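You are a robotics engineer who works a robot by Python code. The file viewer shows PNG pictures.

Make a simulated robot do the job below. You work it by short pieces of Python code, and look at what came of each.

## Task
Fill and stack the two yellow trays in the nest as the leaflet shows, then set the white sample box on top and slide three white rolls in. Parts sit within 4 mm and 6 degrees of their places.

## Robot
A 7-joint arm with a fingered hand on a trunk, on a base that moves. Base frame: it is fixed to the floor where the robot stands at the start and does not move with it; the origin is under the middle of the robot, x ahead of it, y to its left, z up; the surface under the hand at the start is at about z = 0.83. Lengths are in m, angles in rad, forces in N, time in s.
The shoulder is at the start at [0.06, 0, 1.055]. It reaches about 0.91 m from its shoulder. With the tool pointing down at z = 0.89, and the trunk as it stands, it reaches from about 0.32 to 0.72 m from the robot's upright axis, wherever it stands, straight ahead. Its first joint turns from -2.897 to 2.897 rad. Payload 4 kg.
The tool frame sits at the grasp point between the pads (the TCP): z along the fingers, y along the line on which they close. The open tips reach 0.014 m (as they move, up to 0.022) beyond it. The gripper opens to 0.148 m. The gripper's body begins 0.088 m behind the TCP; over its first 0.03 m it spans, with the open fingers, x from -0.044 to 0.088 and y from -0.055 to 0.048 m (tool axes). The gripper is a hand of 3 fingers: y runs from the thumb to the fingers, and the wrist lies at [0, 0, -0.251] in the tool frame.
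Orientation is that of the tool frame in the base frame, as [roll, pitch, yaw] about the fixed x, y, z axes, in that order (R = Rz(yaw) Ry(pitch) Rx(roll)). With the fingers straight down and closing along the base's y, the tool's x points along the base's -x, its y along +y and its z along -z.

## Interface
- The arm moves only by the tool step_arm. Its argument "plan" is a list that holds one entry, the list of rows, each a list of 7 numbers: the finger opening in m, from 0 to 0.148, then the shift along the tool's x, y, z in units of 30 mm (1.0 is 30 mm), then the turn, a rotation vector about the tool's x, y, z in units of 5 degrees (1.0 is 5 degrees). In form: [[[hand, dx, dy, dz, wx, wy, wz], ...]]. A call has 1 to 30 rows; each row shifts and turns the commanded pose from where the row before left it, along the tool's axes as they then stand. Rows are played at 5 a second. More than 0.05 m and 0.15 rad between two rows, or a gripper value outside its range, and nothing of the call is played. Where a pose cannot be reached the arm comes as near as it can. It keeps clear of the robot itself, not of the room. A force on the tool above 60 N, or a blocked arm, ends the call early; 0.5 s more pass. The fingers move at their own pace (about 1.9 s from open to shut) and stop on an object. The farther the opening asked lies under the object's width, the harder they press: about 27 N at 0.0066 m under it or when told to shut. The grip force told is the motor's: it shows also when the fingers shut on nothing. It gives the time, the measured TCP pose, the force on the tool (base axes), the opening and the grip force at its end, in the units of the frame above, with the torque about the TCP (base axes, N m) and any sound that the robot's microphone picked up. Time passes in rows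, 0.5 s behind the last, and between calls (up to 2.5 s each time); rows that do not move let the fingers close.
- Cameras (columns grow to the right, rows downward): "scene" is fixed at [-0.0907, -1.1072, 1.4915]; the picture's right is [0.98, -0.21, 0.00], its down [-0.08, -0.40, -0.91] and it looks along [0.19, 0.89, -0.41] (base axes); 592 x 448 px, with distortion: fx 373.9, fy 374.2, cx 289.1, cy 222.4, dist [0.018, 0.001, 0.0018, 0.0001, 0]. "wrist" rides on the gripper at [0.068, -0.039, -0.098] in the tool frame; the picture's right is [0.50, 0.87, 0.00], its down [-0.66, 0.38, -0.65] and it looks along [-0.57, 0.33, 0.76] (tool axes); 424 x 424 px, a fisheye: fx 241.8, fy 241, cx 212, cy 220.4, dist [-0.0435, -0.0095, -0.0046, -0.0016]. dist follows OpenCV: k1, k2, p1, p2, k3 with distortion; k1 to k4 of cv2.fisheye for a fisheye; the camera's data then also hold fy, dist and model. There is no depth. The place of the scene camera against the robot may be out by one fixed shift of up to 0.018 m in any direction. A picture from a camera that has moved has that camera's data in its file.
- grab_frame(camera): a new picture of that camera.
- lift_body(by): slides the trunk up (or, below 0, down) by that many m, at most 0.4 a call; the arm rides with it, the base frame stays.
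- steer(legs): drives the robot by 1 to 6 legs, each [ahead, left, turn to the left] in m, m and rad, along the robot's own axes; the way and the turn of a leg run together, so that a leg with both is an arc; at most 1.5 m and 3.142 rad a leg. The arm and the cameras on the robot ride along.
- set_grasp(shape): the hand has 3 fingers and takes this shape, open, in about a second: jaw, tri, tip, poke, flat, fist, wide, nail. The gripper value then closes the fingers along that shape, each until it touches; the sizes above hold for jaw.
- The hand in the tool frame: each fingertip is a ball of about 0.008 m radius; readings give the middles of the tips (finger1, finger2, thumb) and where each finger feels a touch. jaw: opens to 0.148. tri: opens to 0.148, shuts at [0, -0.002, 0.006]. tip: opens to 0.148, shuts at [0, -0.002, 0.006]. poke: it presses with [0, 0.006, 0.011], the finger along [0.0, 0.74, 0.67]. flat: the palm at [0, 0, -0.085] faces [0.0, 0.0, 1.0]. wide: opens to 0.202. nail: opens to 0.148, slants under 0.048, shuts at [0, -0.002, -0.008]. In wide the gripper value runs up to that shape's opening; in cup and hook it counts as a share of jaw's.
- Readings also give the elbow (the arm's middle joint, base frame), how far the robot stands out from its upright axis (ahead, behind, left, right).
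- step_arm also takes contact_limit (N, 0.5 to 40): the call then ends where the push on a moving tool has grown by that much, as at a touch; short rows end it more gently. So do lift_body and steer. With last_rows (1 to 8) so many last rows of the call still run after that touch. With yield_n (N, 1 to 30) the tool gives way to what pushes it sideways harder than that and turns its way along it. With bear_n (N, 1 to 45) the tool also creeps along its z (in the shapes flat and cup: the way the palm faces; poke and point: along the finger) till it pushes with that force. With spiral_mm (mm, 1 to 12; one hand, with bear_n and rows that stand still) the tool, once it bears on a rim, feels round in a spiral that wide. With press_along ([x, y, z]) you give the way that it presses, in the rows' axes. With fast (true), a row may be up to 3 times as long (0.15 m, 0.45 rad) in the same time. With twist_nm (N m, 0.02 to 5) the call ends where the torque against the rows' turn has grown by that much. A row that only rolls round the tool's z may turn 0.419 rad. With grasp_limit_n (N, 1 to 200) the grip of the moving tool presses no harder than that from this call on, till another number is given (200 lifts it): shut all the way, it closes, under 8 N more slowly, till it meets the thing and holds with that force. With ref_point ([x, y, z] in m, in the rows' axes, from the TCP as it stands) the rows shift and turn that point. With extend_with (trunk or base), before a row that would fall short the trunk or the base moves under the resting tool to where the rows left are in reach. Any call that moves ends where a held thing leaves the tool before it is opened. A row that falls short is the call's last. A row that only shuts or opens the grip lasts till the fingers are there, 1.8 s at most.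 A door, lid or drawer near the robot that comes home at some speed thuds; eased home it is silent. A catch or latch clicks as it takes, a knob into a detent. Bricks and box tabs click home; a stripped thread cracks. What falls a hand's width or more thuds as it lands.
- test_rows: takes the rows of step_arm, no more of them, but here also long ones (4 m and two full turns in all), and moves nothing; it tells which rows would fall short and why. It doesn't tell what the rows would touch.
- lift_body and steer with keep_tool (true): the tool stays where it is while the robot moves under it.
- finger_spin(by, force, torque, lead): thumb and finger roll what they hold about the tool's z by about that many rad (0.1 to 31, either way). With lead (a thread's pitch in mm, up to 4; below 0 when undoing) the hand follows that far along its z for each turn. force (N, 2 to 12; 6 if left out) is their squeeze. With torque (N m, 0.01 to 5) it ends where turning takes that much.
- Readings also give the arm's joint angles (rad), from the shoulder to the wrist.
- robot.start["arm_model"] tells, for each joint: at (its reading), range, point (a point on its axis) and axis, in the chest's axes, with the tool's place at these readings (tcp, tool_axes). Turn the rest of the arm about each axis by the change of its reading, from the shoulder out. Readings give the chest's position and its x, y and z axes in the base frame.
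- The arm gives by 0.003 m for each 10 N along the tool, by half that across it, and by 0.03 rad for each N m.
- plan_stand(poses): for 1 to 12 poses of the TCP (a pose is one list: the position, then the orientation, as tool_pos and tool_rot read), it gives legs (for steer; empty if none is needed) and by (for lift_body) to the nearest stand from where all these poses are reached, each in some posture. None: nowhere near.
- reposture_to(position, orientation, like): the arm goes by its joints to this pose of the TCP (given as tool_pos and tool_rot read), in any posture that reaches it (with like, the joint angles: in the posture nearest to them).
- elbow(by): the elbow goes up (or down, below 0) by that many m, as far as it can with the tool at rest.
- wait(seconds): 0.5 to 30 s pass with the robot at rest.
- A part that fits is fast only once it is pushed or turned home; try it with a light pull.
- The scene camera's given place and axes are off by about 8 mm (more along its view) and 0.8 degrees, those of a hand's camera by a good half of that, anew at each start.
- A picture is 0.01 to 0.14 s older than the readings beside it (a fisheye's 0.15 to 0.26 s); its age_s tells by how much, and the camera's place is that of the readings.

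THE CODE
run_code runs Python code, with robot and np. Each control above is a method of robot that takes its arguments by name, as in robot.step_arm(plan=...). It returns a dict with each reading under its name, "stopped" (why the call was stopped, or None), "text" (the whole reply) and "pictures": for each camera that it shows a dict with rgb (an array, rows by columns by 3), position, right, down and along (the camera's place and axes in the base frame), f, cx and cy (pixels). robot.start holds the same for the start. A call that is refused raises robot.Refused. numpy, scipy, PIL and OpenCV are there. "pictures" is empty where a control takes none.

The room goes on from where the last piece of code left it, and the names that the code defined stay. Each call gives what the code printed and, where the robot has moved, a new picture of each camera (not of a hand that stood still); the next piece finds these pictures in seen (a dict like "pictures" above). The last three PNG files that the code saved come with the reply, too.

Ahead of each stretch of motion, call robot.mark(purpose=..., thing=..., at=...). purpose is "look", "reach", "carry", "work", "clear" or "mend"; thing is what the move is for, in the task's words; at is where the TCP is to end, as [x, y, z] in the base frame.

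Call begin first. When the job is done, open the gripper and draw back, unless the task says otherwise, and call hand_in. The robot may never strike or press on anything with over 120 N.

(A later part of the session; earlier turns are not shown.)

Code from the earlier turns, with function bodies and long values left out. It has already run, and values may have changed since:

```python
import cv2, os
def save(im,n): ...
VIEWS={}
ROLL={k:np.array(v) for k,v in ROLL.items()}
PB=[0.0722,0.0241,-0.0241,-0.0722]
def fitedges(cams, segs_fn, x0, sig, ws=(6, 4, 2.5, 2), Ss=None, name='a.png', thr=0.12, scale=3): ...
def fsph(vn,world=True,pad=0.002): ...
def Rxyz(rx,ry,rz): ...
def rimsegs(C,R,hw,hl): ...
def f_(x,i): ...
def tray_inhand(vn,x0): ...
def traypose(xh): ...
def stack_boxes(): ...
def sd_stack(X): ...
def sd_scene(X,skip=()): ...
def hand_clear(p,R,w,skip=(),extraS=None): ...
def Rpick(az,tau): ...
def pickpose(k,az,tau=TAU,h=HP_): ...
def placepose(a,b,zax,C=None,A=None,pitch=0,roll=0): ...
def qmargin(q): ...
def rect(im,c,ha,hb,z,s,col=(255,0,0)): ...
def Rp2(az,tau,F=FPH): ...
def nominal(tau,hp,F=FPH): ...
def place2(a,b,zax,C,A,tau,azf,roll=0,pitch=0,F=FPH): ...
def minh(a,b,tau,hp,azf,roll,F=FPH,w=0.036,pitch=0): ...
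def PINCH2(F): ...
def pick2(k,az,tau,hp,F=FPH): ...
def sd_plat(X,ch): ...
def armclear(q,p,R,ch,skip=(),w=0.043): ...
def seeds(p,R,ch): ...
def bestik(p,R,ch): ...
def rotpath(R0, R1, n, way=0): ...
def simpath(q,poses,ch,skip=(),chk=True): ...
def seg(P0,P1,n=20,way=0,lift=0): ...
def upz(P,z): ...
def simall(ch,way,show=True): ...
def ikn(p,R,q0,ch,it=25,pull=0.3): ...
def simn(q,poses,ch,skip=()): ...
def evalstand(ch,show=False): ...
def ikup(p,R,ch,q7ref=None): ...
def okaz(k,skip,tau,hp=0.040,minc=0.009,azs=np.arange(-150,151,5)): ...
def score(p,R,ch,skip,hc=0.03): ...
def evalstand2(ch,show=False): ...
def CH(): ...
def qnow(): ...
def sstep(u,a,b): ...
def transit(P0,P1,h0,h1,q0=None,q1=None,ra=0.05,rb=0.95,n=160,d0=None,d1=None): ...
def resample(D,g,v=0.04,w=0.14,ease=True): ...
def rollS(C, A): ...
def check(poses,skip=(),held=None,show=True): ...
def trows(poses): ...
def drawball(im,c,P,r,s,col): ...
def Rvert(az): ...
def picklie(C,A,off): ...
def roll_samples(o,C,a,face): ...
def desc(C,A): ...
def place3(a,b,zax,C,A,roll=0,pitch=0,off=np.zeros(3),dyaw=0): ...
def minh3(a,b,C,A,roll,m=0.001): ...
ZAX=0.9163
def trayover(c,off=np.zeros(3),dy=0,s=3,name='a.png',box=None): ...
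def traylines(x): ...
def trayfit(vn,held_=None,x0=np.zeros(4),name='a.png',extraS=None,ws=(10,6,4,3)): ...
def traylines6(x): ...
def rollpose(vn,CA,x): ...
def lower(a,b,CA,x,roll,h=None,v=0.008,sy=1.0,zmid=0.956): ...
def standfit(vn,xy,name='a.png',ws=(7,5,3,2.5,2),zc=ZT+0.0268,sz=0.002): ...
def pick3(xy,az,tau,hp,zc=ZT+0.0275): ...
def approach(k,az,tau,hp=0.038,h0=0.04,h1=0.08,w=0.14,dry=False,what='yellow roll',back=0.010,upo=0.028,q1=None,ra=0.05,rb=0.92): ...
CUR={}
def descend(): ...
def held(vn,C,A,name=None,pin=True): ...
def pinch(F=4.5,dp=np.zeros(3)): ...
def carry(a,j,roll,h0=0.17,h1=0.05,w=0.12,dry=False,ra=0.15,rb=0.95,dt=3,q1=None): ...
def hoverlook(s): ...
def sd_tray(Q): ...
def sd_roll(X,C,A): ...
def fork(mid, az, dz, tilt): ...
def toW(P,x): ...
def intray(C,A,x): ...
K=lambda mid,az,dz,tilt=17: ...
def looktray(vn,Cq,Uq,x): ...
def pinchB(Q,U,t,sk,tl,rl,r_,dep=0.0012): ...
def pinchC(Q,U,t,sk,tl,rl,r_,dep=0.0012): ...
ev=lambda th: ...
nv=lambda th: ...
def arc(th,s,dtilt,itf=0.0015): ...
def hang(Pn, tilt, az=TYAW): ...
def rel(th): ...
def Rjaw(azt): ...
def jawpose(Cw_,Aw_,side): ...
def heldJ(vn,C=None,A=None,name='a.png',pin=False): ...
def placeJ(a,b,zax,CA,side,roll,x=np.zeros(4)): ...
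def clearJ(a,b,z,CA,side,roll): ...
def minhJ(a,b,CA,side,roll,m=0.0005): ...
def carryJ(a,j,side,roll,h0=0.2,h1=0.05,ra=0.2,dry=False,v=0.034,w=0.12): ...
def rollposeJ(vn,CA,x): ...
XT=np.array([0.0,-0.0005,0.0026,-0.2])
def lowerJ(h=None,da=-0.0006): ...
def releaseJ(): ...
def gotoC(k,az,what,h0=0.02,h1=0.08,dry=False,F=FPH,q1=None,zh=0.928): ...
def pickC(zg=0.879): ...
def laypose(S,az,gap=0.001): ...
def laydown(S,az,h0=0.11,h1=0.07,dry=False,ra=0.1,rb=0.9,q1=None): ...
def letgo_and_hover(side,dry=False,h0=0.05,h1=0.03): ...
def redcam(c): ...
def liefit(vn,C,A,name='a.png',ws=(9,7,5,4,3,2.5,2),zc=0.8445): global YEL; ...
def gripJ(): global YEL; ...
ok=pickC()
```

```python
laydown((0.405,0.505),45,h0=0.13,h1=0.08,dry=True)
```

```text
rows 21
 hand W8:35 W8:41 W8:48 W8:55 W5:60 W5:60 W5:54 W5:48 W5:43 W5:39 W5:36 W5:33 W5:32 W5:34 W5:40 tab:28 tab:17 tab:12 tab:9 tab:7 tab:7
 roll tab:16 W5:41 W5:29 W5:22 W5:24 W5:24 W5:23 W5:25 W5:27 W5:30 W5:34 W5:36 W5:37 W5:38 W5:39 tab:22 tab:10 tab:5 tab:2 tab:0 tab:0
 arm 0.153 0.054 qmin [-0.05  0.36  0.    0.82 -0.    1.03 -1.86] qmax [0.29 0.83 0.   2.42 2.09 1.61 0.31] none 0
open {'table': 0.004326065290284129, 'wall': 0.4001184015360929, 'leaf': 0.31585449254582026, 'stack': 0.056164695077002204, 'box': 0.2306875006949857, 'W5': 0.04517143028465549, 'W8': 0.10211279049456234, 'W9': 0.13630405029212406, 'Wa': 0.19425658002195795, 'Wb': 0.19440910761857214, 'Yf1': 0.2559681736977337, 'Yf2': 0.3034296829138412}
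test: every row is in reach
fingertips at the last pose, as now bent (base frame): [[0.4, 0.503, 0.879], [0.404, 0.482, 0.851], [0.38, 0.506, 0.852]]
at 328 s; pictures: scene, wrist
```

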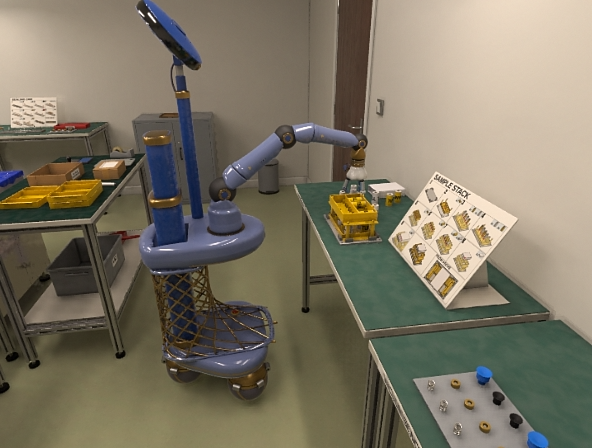

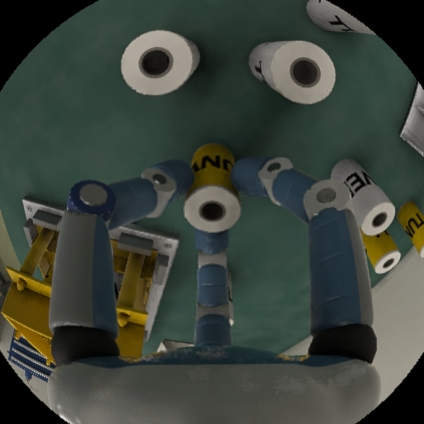

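```python
r=laydown((0.405,0.505),45,h0=0.13,h1=0.08)
letgo_and_hover(1,dry=True)
```

```text
rows 21
 hand W8:35 W8:41 W8:48 W8:55 W5:60 W5:60 W5:54 W5:48 W5:43 W5:39 W5:36 W5:33 W5:32 W5:34 W5:40 tab:28 tab:17 tab:12 tab:9 tab:7 tab:7
 roll tab:16 W5:41 W5:29 W5:22 W5:24 W5:24 W5:23 W5:25 W5:27 W5:30 W5:34 W5:36 W5:37 W5:38 W5:39 tab:22 tab:10 tab:5 tab:2 tab:0 tab:0
 arm 0.153 0.054 qmin [-0.05  0.36  0.    0.82 -0.    1.03 -1.86] qmax [0.29 0.83 0.   2.42 2.09 1.61 0.31] none 0
open {'table': 0.004326065290284129, 'wall': 0.4001184015360929, 'leaf': 0.31585449254582026, 'stack': 0.056164695077002204, 'box': 0.2306875006949857, 'W5': 0.04517143028465549, 'W8': 0.10211279049456234, 'W9': 0.13630405029212406, 'Wa': 0.19425658002195795, 'Wb': 0.19440910761857214, 'Yf1': 0.2559681736977337, 'Yf2': 0.3034296829138412}
t 332.4 pos [0.3914, 0.4926, 0.8616] rot [2.225, -0.94, 1.804] F [0.9, -0.6, -0.5] w 0.0263 gf 9.7 stop None
   | touch: [[0.0122, 0.0081, 0.0046], [-0.0128, 0.0086, 0.0058], [0.0003, -0.0127, 0.0057]]
   | joints allow a turn about the tool's z of: [6.109, -1.047]
   err mm [-1.2 -0.8 -0.3] deg [-0.08 -0.04  0.16]
[[0.0168, 0.01, 0.0049], [-0.0181, 0.0098, 0.0046], [-0.0001, -0.0196, 0.0047]] [ 0.576  0.508  0.438  2.416  2.079  0.892 -1.967]
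rows 17
 hand tab:16 tab:24 tab:27 sta:18 sta:16 tab:27 tab:28 tab:30 tab:32 tab:34 tab:37 W5:37 W5:33 W5:29 W5:25 W5:22 W5:21
 arm 0.157 0.03 qmin [-0.24  0.44  0.    1.46 -0.    1.05 -1.78] qmax [0.25 0.58 0.   2.4  2.03 1.32 1.03] none 0
 to roll [ 7 10 11 11 11 10 11 12 15 18 21 24 26 27 26 25 22]
test: every row is in reach
fingertips at the last pose, as now bent (base frame): [[0.428, 0.503, 0.88], [0.403, 0.478, 0.88], [0.395, 0.511, 0.88]]
at 332 s; pictures: scene, wrist
```

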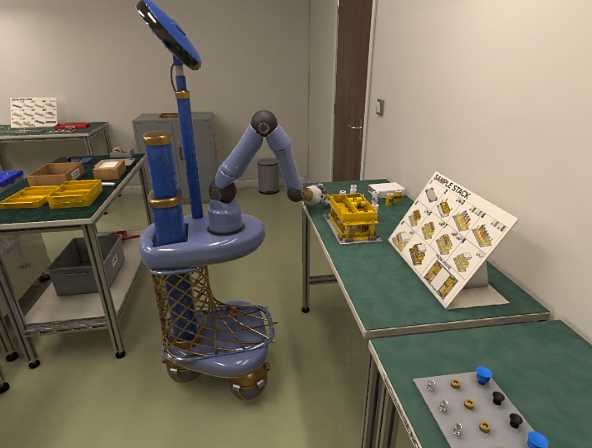

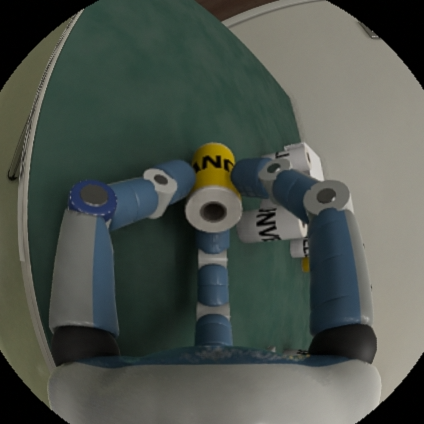

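```python
letgo_and_hover(1)
```

```text
rows 17
 hand tab:16 tab:24 tab:27 sta:18 sta:16 tab:27 tab:28 tab:30 tab:32 tab:34 tab:37 W5:37 W5:33 W5:29 W5:25 W5:22 W5:21
 arm 0.157 0.03 qmin [-0.24  0.44  0.    1.46 -0.    1.05 -1.78] qmax [0.25 0.58 0.   2.4  2.03 1.32 1.03] none 0
 to roll [ 7 10 11 11 11 10 11 12 15 18 21 24 26 27 26 25 22]
t 337.6 pos [0.4094, 0.497, 0.8856] rot [-3.14, -0.004, 0.786] F [1.2, 0.6, 1.0] w 0.0526 gf 0.1 stop None
   | mean force: [0.29, -0.09, -0.51]
   | joints allow a turn about the tool's z of: [2.618, -4.712]
   err mm [-0.9 -0.4  1.3] deg [ 0.23 -0.1   0.03]
fit n 109 inl 105 med 0.24
fit n 109 inl 105 med 0.23
Y7q lying at [0.4006 0.5017 0.8451] az 44.5
moved [-3.5 -2.7  0.6] [-0.293  0.49  -0.079  1.555  0.045  1.094  0.995]
at 338 s; pictures: scene, wrist, a.png
```

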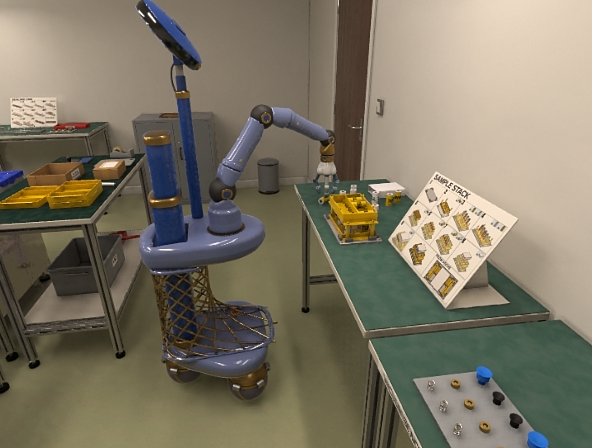

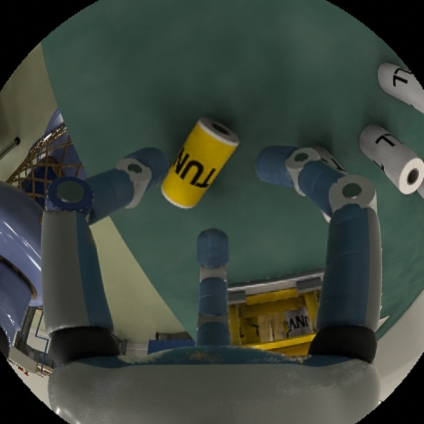

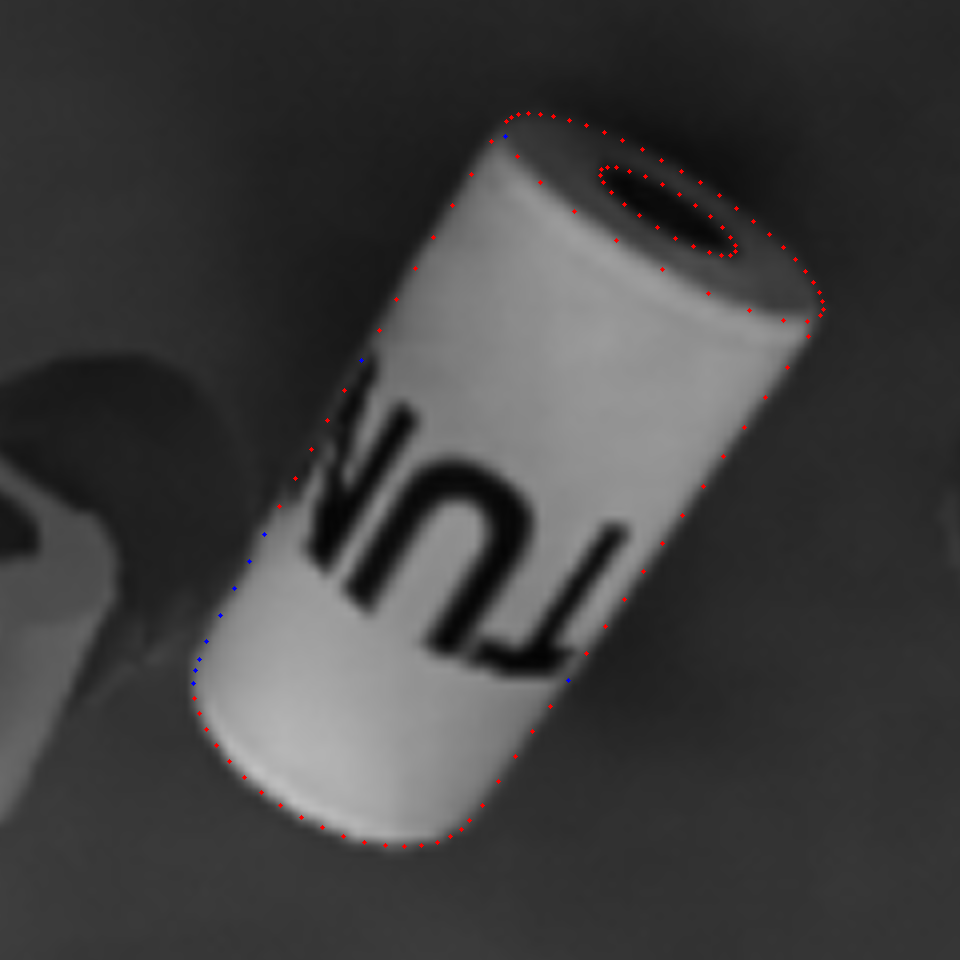

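```python
ok=gripJ(); print(ok)
CA0=CUR['CA']
for rl in (0,10,20,25,30,35): print(rl, round((minhJ(0.032,PB[2],CA0,1,rl)-ZAX)*1000,1))
carryJ(0.032,2,1,28,h0=0.17,h1=0.06,dry=True)
```

```text
t 340.5 pos [0.4065, 0.4948, 0.8494] rot [3.138, 0.004, 0.776] F [0.3, 0.1, -0.5] w 0.0338 gf 5.2 stop None
   | mean force: [0.21, -0.05, 0.18]
   | touch: [[0.0176, 0.0068, 0.006], [-0.0184, 0.0083, 0.0042], [0.0008, -0.0209, 0.0064]]
   | joints allow a turn about the tool's z of: [2.793, -4.712]
   err mm [-0.2  0.2 -1.5] deg [-0.31  0.02 -0.03]
[[0.0189, 0.0122, 0.0045], [-0.018, 0.013, 0.0027], [-0.0001, -0.0258, 0.0059]]
fit n 107 inl 106 med 0.24
fit n 108 inl 107 med 0.24
in hand [ 1.4 -7.5  5.9] yaw -1.1 tilt 0.8
True
0 34.0
10 29.0
20 21.5
25 21.0
30 23.5
35 26.0
rows 15
 hand W5:18 W5:22 W5:33 W5:53 W5:77 sta:63 sta:51 sta:50 sta:51 sta:45 sta:48 sta:46 sta:36 sta:28 sta:22
 roll tab:16 W5:40 W5:43 W5:55 W5:72 sta:77 sta:58 sta:46 sta:44 sta:46 sta:43 sta:44 sta:35 sta:23 sta:14
 arm 0.214 0.204 qmin [-0.24  0.4   0.    1.21 -0.5   1.05  0.97] qmax [ 0.17  0.58  0.    1.59 -0.    1.37  1.6 ] none 0
test: every row is in reach
fingertips at the last pose, as now bent (base frame): [[0.471, 0.154, 0.976], [0.435, 0.156, 0.977], [0.456, 0.188, 0.957]]
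at 341 s; pictures: scene, wrist, a.png
```

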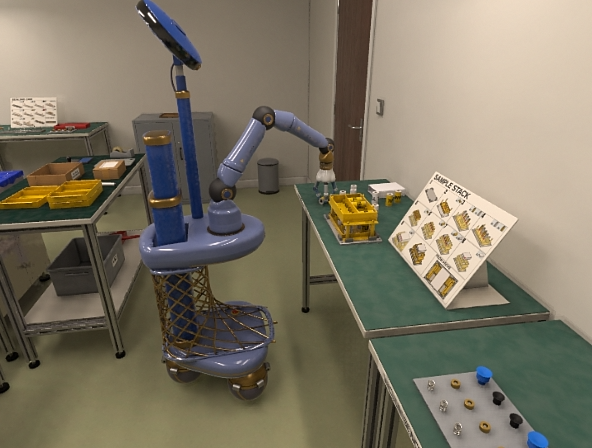

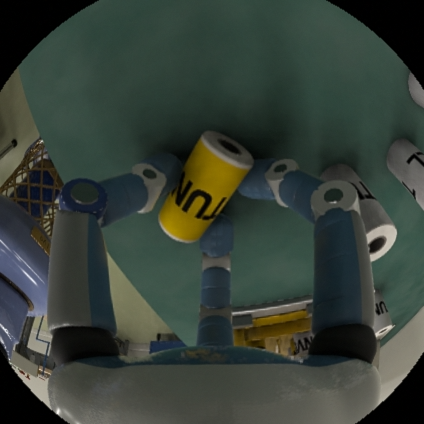

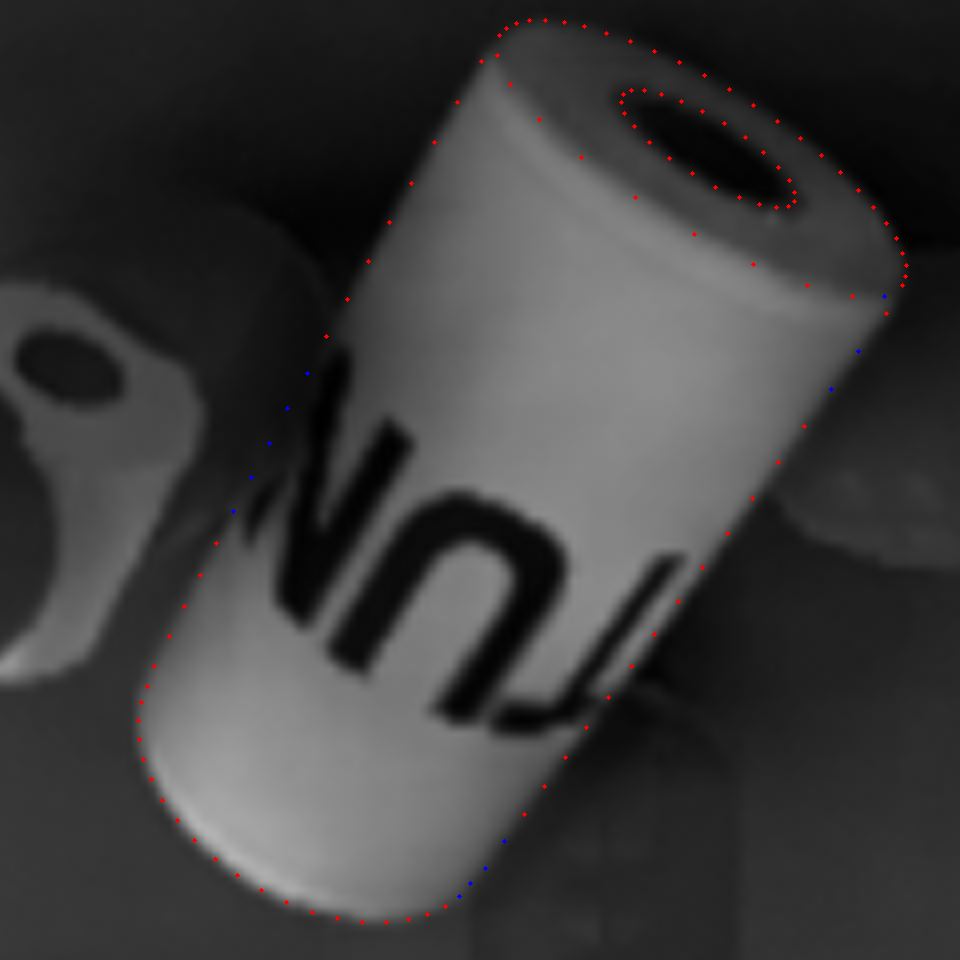

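```python
carryJ(0.032,2,1,24,h0=0.17,h1=0.06)
```

```text
rows 15
 hand W5:18 W5:22 W5:32 W5:53 W5:76 sta:64 sta:51 sta:49 sta:52 sta:46 sta:50 sta:47 sta:37 sta:29 sta:23
 roll tab:16 W5:40 W5:42 W5:54 W5:71 sta:78 sta:59 sta:47 sta:44 sta:46 sta:43 sta:45 sta:36 sta:23 sta:14
 arm 0.213 0.204 qmin [-0.24  0.4   0.    1.18 -0.43  1.05  0.97] qmax [ 0.2   0.58  0.    1.59 -0.    1.38  1.54] none 0
t 344.0 pos [0.4534, 0.1677, 0.9744] rot [2.722, -0.019, -0.063] F [0.2, -0.5, -1.4] w 0.0337 gf 5.9 stop None
   | mean force: [0.46, -0.48, -0.2]
   | touch: [[0.0175, 0.0074, 0.005], [-0.0185, 0.0074, 0.0051], [0.0003, -0.0205, 0.0067]]
   | joints allow a turn about the tool's z of: [2.269, -4.712]
   err mm [-0.3  1.4  0.4] deg [-0.04  0.08  0.39]
[[0.0189, 0.0122, 0.0045], [-0.0178, 0.0121, 0.0057], [-0.0001, -0.0273, 0.0073]] [-0.052  0.606 -0.442  1.203 -0.164  1.265  1.382]
fit n 120 inl 100 med 0.26
fit n 120 inl 105 med 0.3
Y7s in hand [ 1.6 -8.2  5.4] yaw -1.4 tilt -1.0
tray [1.8 2.1 1.9] -0.19 sd [0.2 0.4 0.2] n 58 inl 55 med 0.27
roll in tray: a 30.2 b -24.6 above seat 48.0 | yaw 1.4 pitch 1.4
at 344 s; pictures: scene, wrist, b.png, a.png
```

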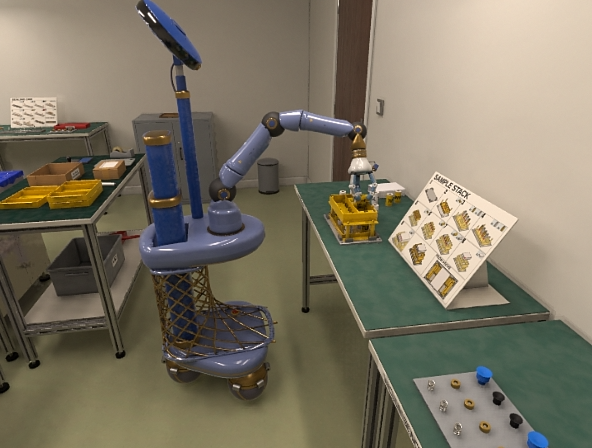

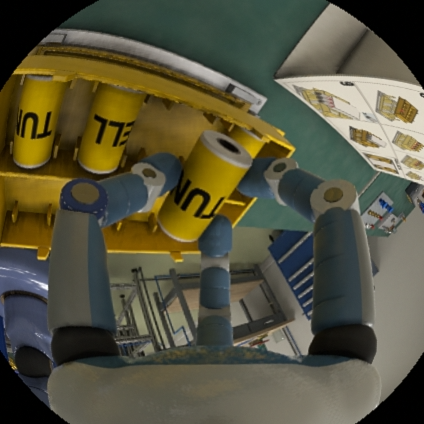

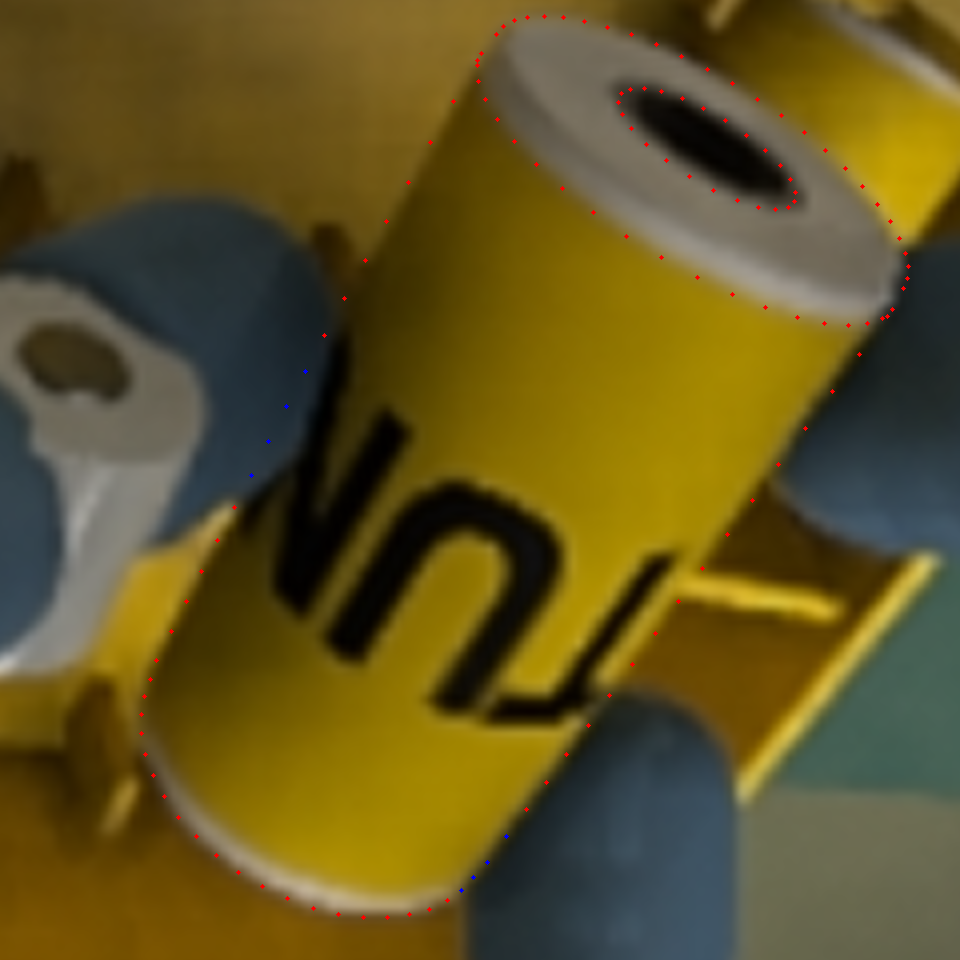

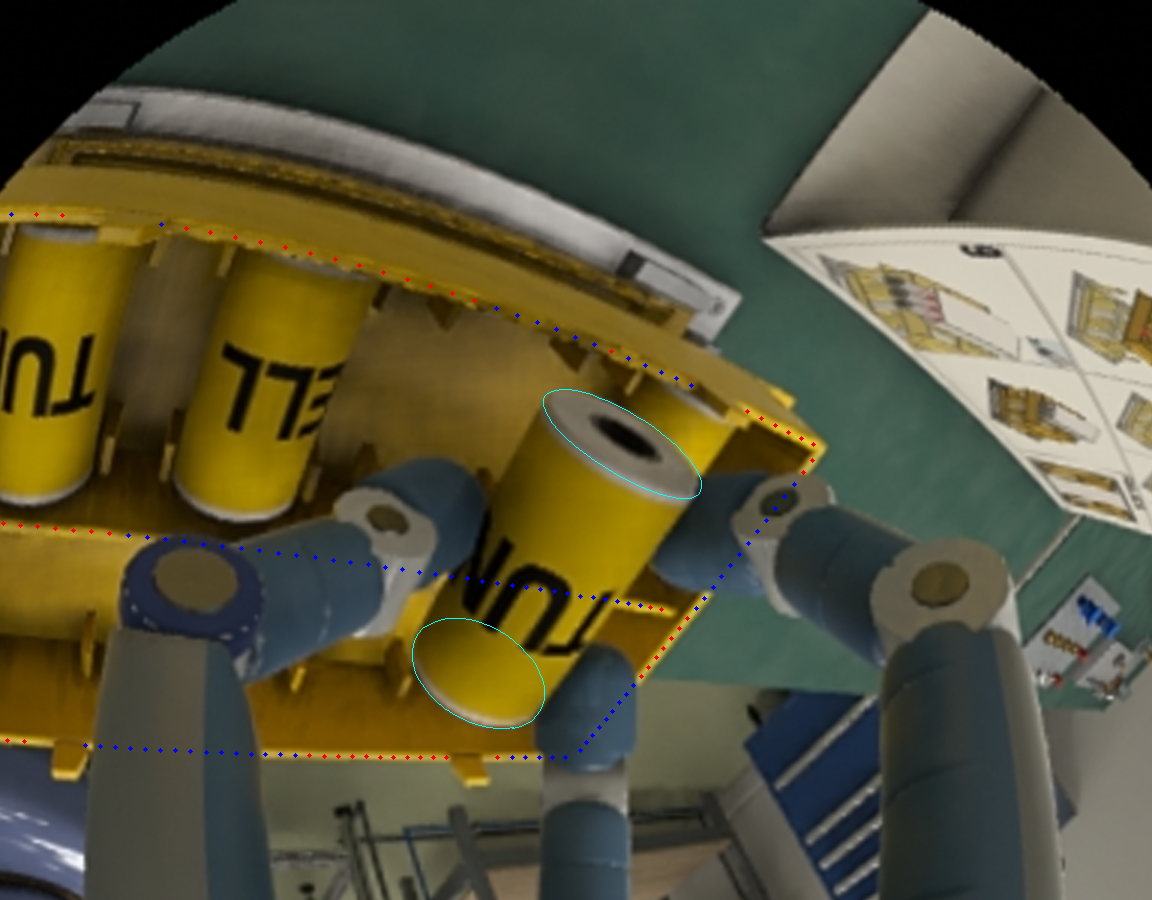

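```python
CUR['CA']=CA0; CUR['x']=0.7*CUR['x']+0.3*XT; r=lowerJ()
```

```text
release over seat 21.0
t 346.0 pos [0.4558, 0.1687, 0.9482] rot [2.723, -0.01, -0.073] F [0.3, -0.3, -0.9] w 0.0335 gf 5.5 stop None
   | mean force: [-0.21, 0.1, 0.26]
   | touch: [[0.0184, 0.0071, 0.0055], [-0.0184, 0.0066, 0.0049], [-0.0002, -0.0208, 0.007]]
   | joints allow a turn about the tool's z of: [2.094, -4.712]
   err mm [0.2 0.6 0.4] deg [ 0.01 -0.08 -0.25]
tray [1.8 3.4 2.8] -0.5 sd [0.2 0.5 0.2] n 56 inl 51 med 0.25
roll in tray: a 32.5 b -25.4 above seat 20.7 | yaw 0.1 pitch 0.1
at 346 s; pictures: scene, wrist, a.png
```

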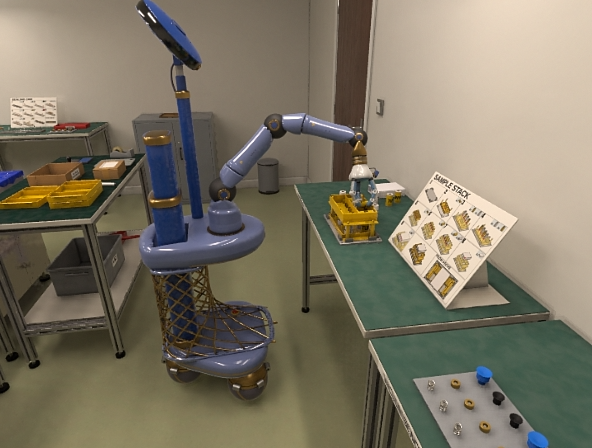

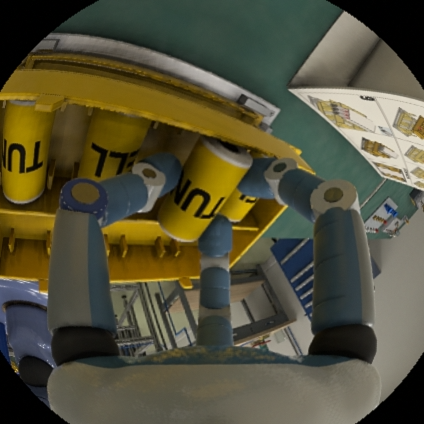

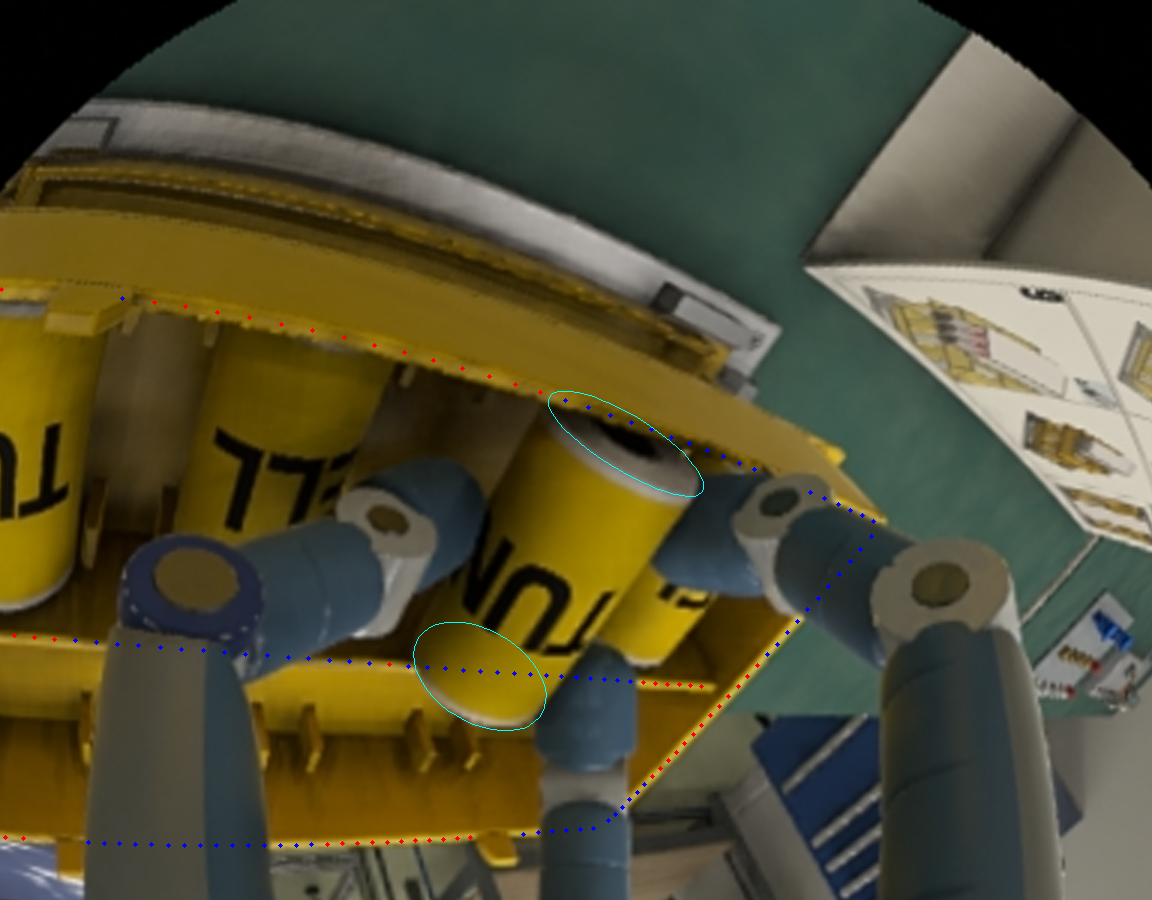

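```python
releaseJ(); print(qnow())
```

```text
tray [0.8 2.3 3.9] -0.36 sd [0.1 0.4 0.2] n 95 inl 95 med 0.27
[-0.051  0.623 -0.442  1.122 -0.157  1.339  1.377]
at 349 s; pictures: scene, wrist, c.png
```

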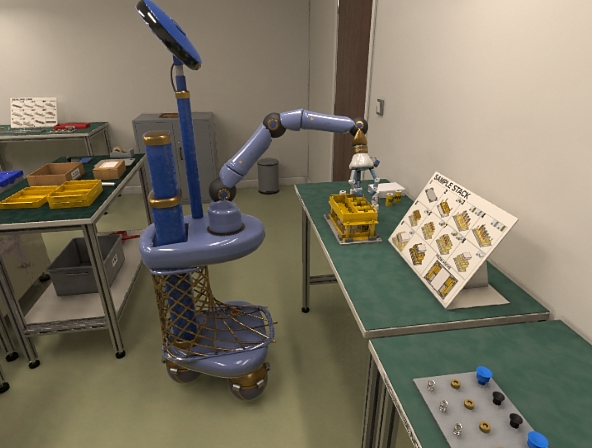

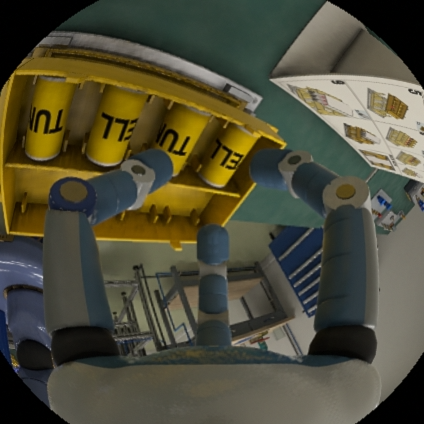

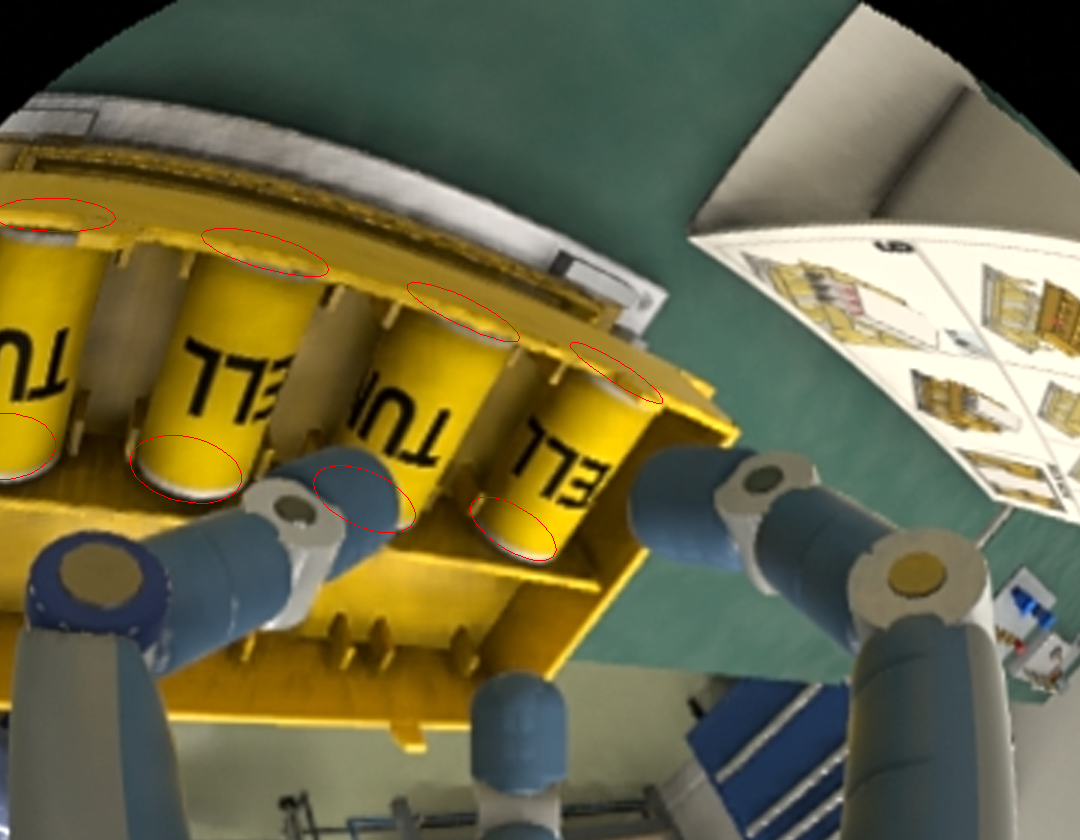

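```python
for k,nm in(('L1','a.png'),('L2','b.png')):
    im=VIEWS[k]['rgb']; save(cv2.resize(im,None,fx=3,fy=3,interpolation=cv2.INTER_CUBIC),nm)
```

```text
at 349 s; pictures: a.png, b.png
```

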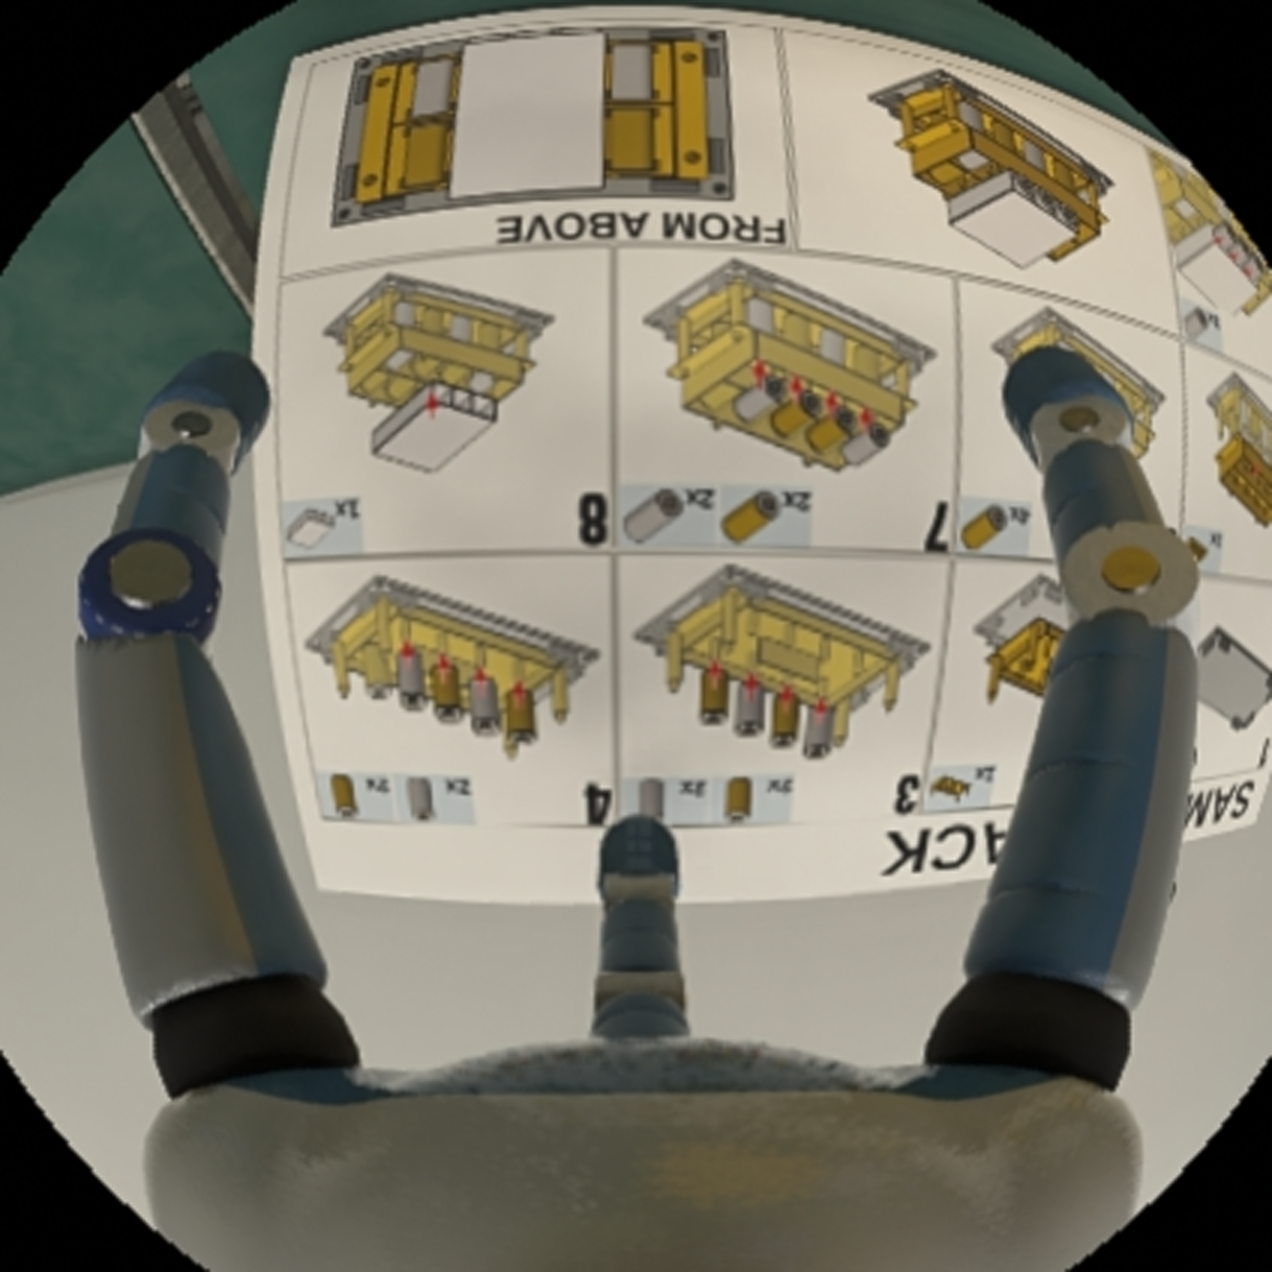

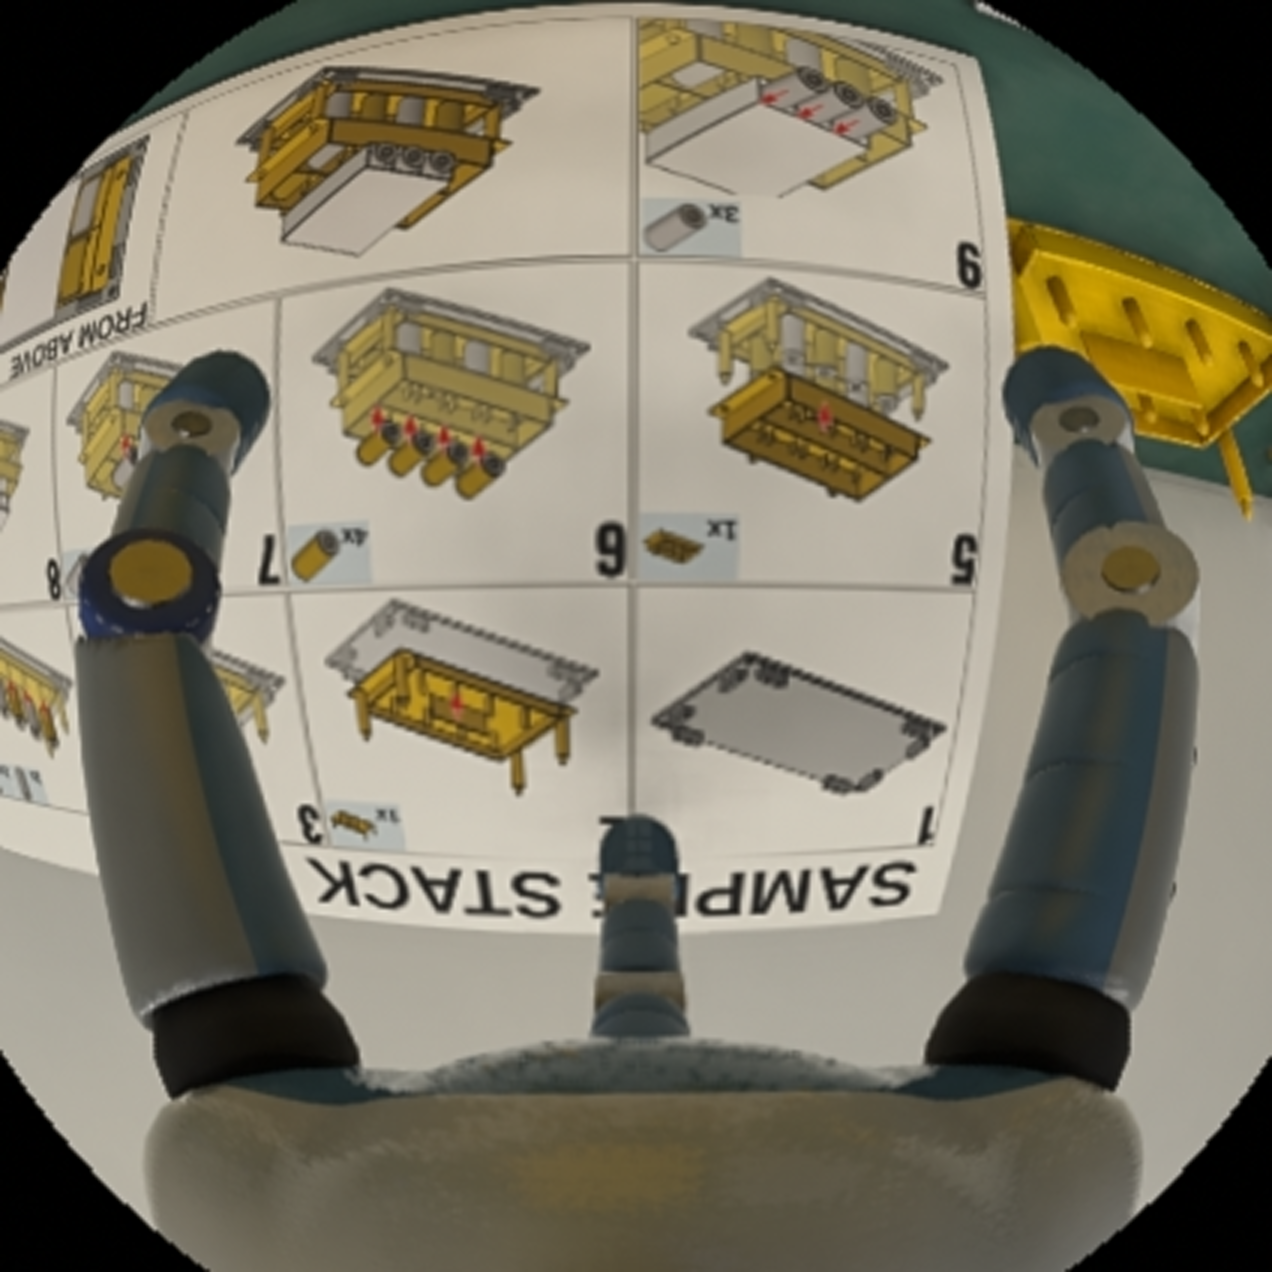

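```python
for az in (45,55,65,73):
    R=Rp2(az,0); D=hand_clear(np.r_[ROLL['W5'],0.879],R,0.042,skip=('W5',)); print(az,{k:round(v*1000) for k,v in D.items() if v<0.04}, np.round(ikup(np.r_[ROLL['W5'],0.879],R,CH()),2))
YEL=False
gotoC('W5',62,'white roll',h0=0.04,h1=0.09,dry=True)
```

```text
45 {'table': 33, 'W8': 8, 'W9': 36} [-0.17  0.7   0.    1.22 -0.    1.22  0.44]
55 {'table': 33, 'W8': 15, 'W9': 38} [-0.17  0.7   0.    1.22 -0.    1.22  0.26]
65 {'table': 33, 'W8': 21} [-0.17  0.7   0.    1.22 -0.    1.22  0.09]
73 {'table': 33, 'W8': 26} [-0.17  0.7   0.    1.22 -0.    1.22 -0.05]
rows 15
 hand sta:40 sta:47 sta:54 sta:56 sta:52 sta:53 sta:57 sta:60 sta:59 sta:66 sta:81 W5:78 W5:61 W5:40 W5:31
 arm 0.208 0.248 qmin [-0.17  0.55  0.    1.05 -0.4   1.35  0.14] qmax [ 0.19  0.67  0.    1.12 -0.    1.48  1.44] none 0
test: every row is in reach
fingertips at the last pose, as now bent (base frame): [[0.499, 0.502, 0.922], [0.5, 0.448, 0.922], [0.451, 0.474, 0.922]]
at 349 s; pictures: scene, wrist
```

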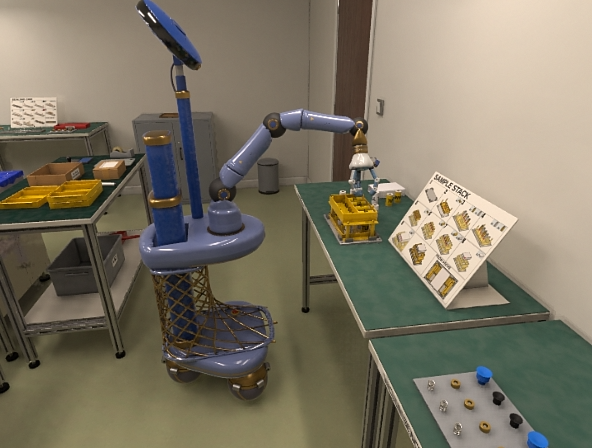

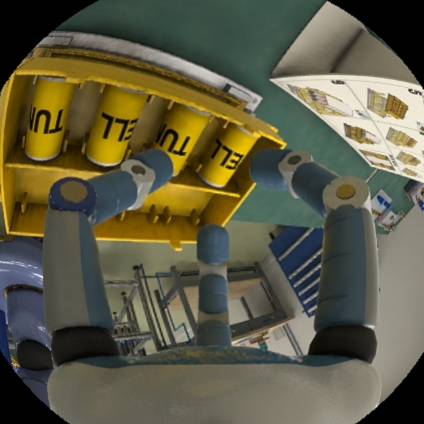

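```python
gotoC('W5',62,'white roll',h0=0.04,h1=0.08)
```

```text
rows 15
 hand sta:40 sta:46 sta:53 sta:54 sta:50 sta:50 sta:54 sta:57 sta:55 sta:63 sta:78 W5:75 W5:59 W5:40 W5:31
 arm 0.208 0.248 qmin [-0.17  0.55  0.    1.06 -0.4   1.35  0.14] qmax [ 0.19  0.67  0.    1.12 -0.    1.47  1.44] none 0
t 352.2 pos [0.4821, 0.4736, 0.927] rot [-3.14, 0.001, 1.603] F [-0.4, 0.2, 0.0] w 0.0404 gf 0.1 stop None
   | mean force: [-0.11, -0.05, -0.11]
   | joints allow a turn about the tool's z of: [3.142, -3.491]
   err mm [ 0.7 -1.6 -1. ] deg [-0.06  0.09 -0.16]
hole [0.4836 0.4747] [ 2.2 -0.5] (114.2, 12.8, 48) [-0.134  0.672  0.056  1.117 -0.037  1.353  0.162]
fit n 118 inl 110 med 0.22
W5a roll at [0.483  0.4751 0.8595] shift [-0.6  0.4]
at 352 s; pictures: scene, wrist, a.png
```

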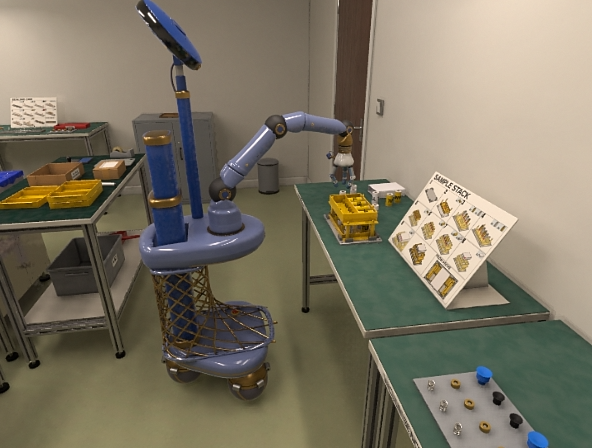

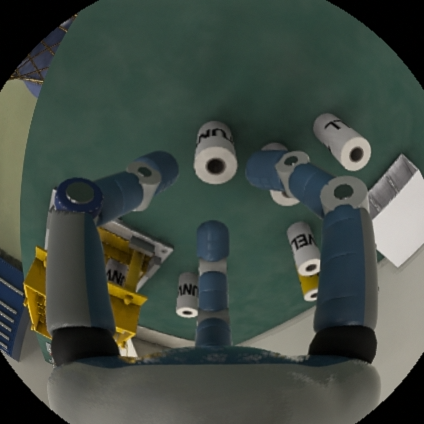

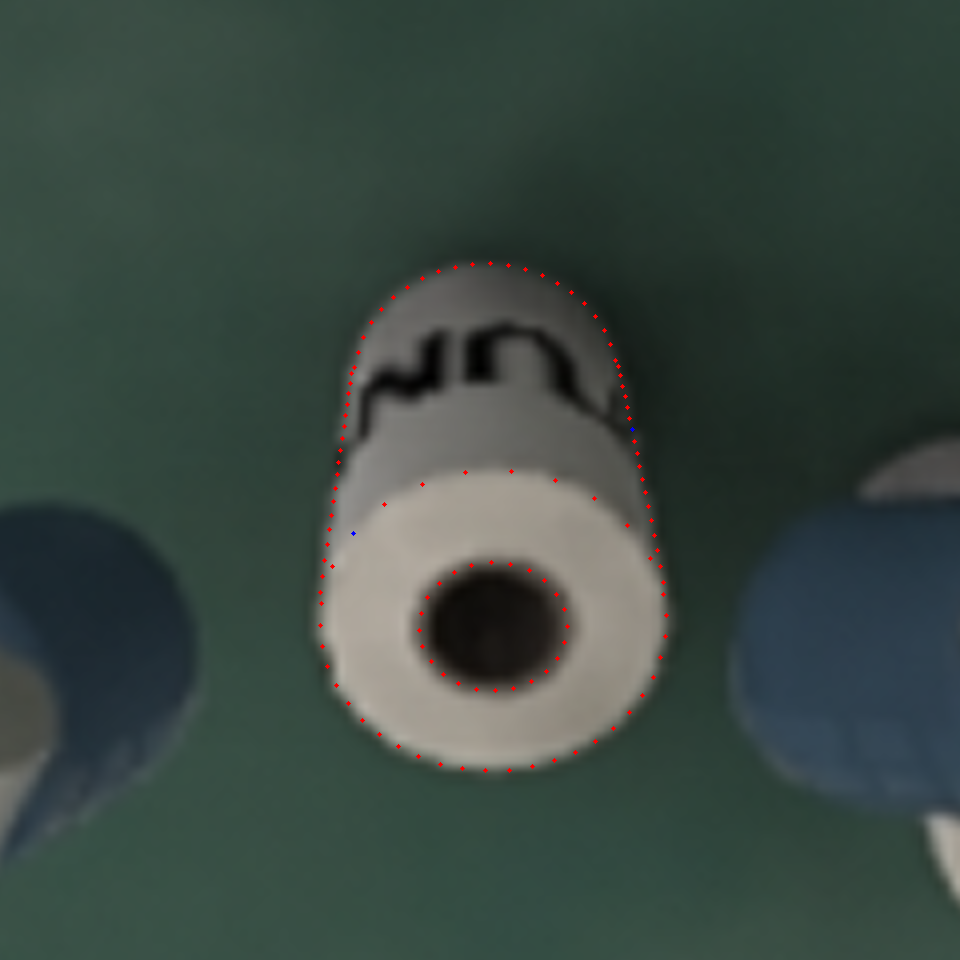

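```python
ok=pickC()
if ok: laydown((0.41,0.50),45,h0=0.07,h1=0.05,dry=True)
```

```text
t 354.7 pos [0.484, 0.4748, 0.8803] rot [3.141, 0.001, 1.603] F [-0.3, 0.8, -0.8] w 0.0241 gf 10.0 stop None
   | mean force: [-0.03, 0.23, -0.61]
   | touch: [[0.0139, 0.008, 0.0064], [-0.0116, 0.0063, 0.0056], [0.0007, -0.0114, 0.0062]]
   | joints allow a turn about the tool's z of: [3.142, -3.491]
   err mm [ 2.2 -0.   0.3] deg [-0.06 -0.04 -0.16]
held True [0.0014 0.002  0.    ]
roll centre in hand [ 1.4  2.  22.1]
rows 20
 hand W8:23 W8:33 W8:39 W8:42 W8:46 W8:50 W8:54 W8:59 sta:51 sta:39 sta:24 sta:18 sta:34 tab:38 tab:27 tab:15 tab:10 tab:7 tab:5 tab:5
 roll tab:17 tab:26 tab:32 tab:36 tab:40 tab:43 tab:46 tab:49 tab:51 tab:51 tab:50 tab:47 tab:42 tab:34 tab:22 tab:10 tab:5 tab:2 tab:0 tab:0
 arm 0.157 0.035 qmin [-0.18  0.41  0.    1.09 -0.    1.03 -1.85] qmax [0.26 0.74 0.   2.4  2.07 1.5  0.14] none 0
open {'table': 0.002701432597061024, 'wall': 0.39615122370049194, 'leaf': 0.3103807286885005, 'stack': 0.049411284277997715, 'box': 0.22736841479916864, 'W8': 0.09934517319269855, 'W9': 0.13418509910678406, 'Wa': 0.18782861223474678, 'Wb': 0.18980508028578671, 'Yf1': 0.2509299491444956, 'Yf2': 0.29900655617811933}
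test: every row is in reach
fingertips at the last pose, as now bent (base frame): [[0.408, 0.498, 0.879], [0.411, 0.477, 0.85], [0.389, 0.501, 0.85]]
at 355 s; pictures: scene, wrist
```

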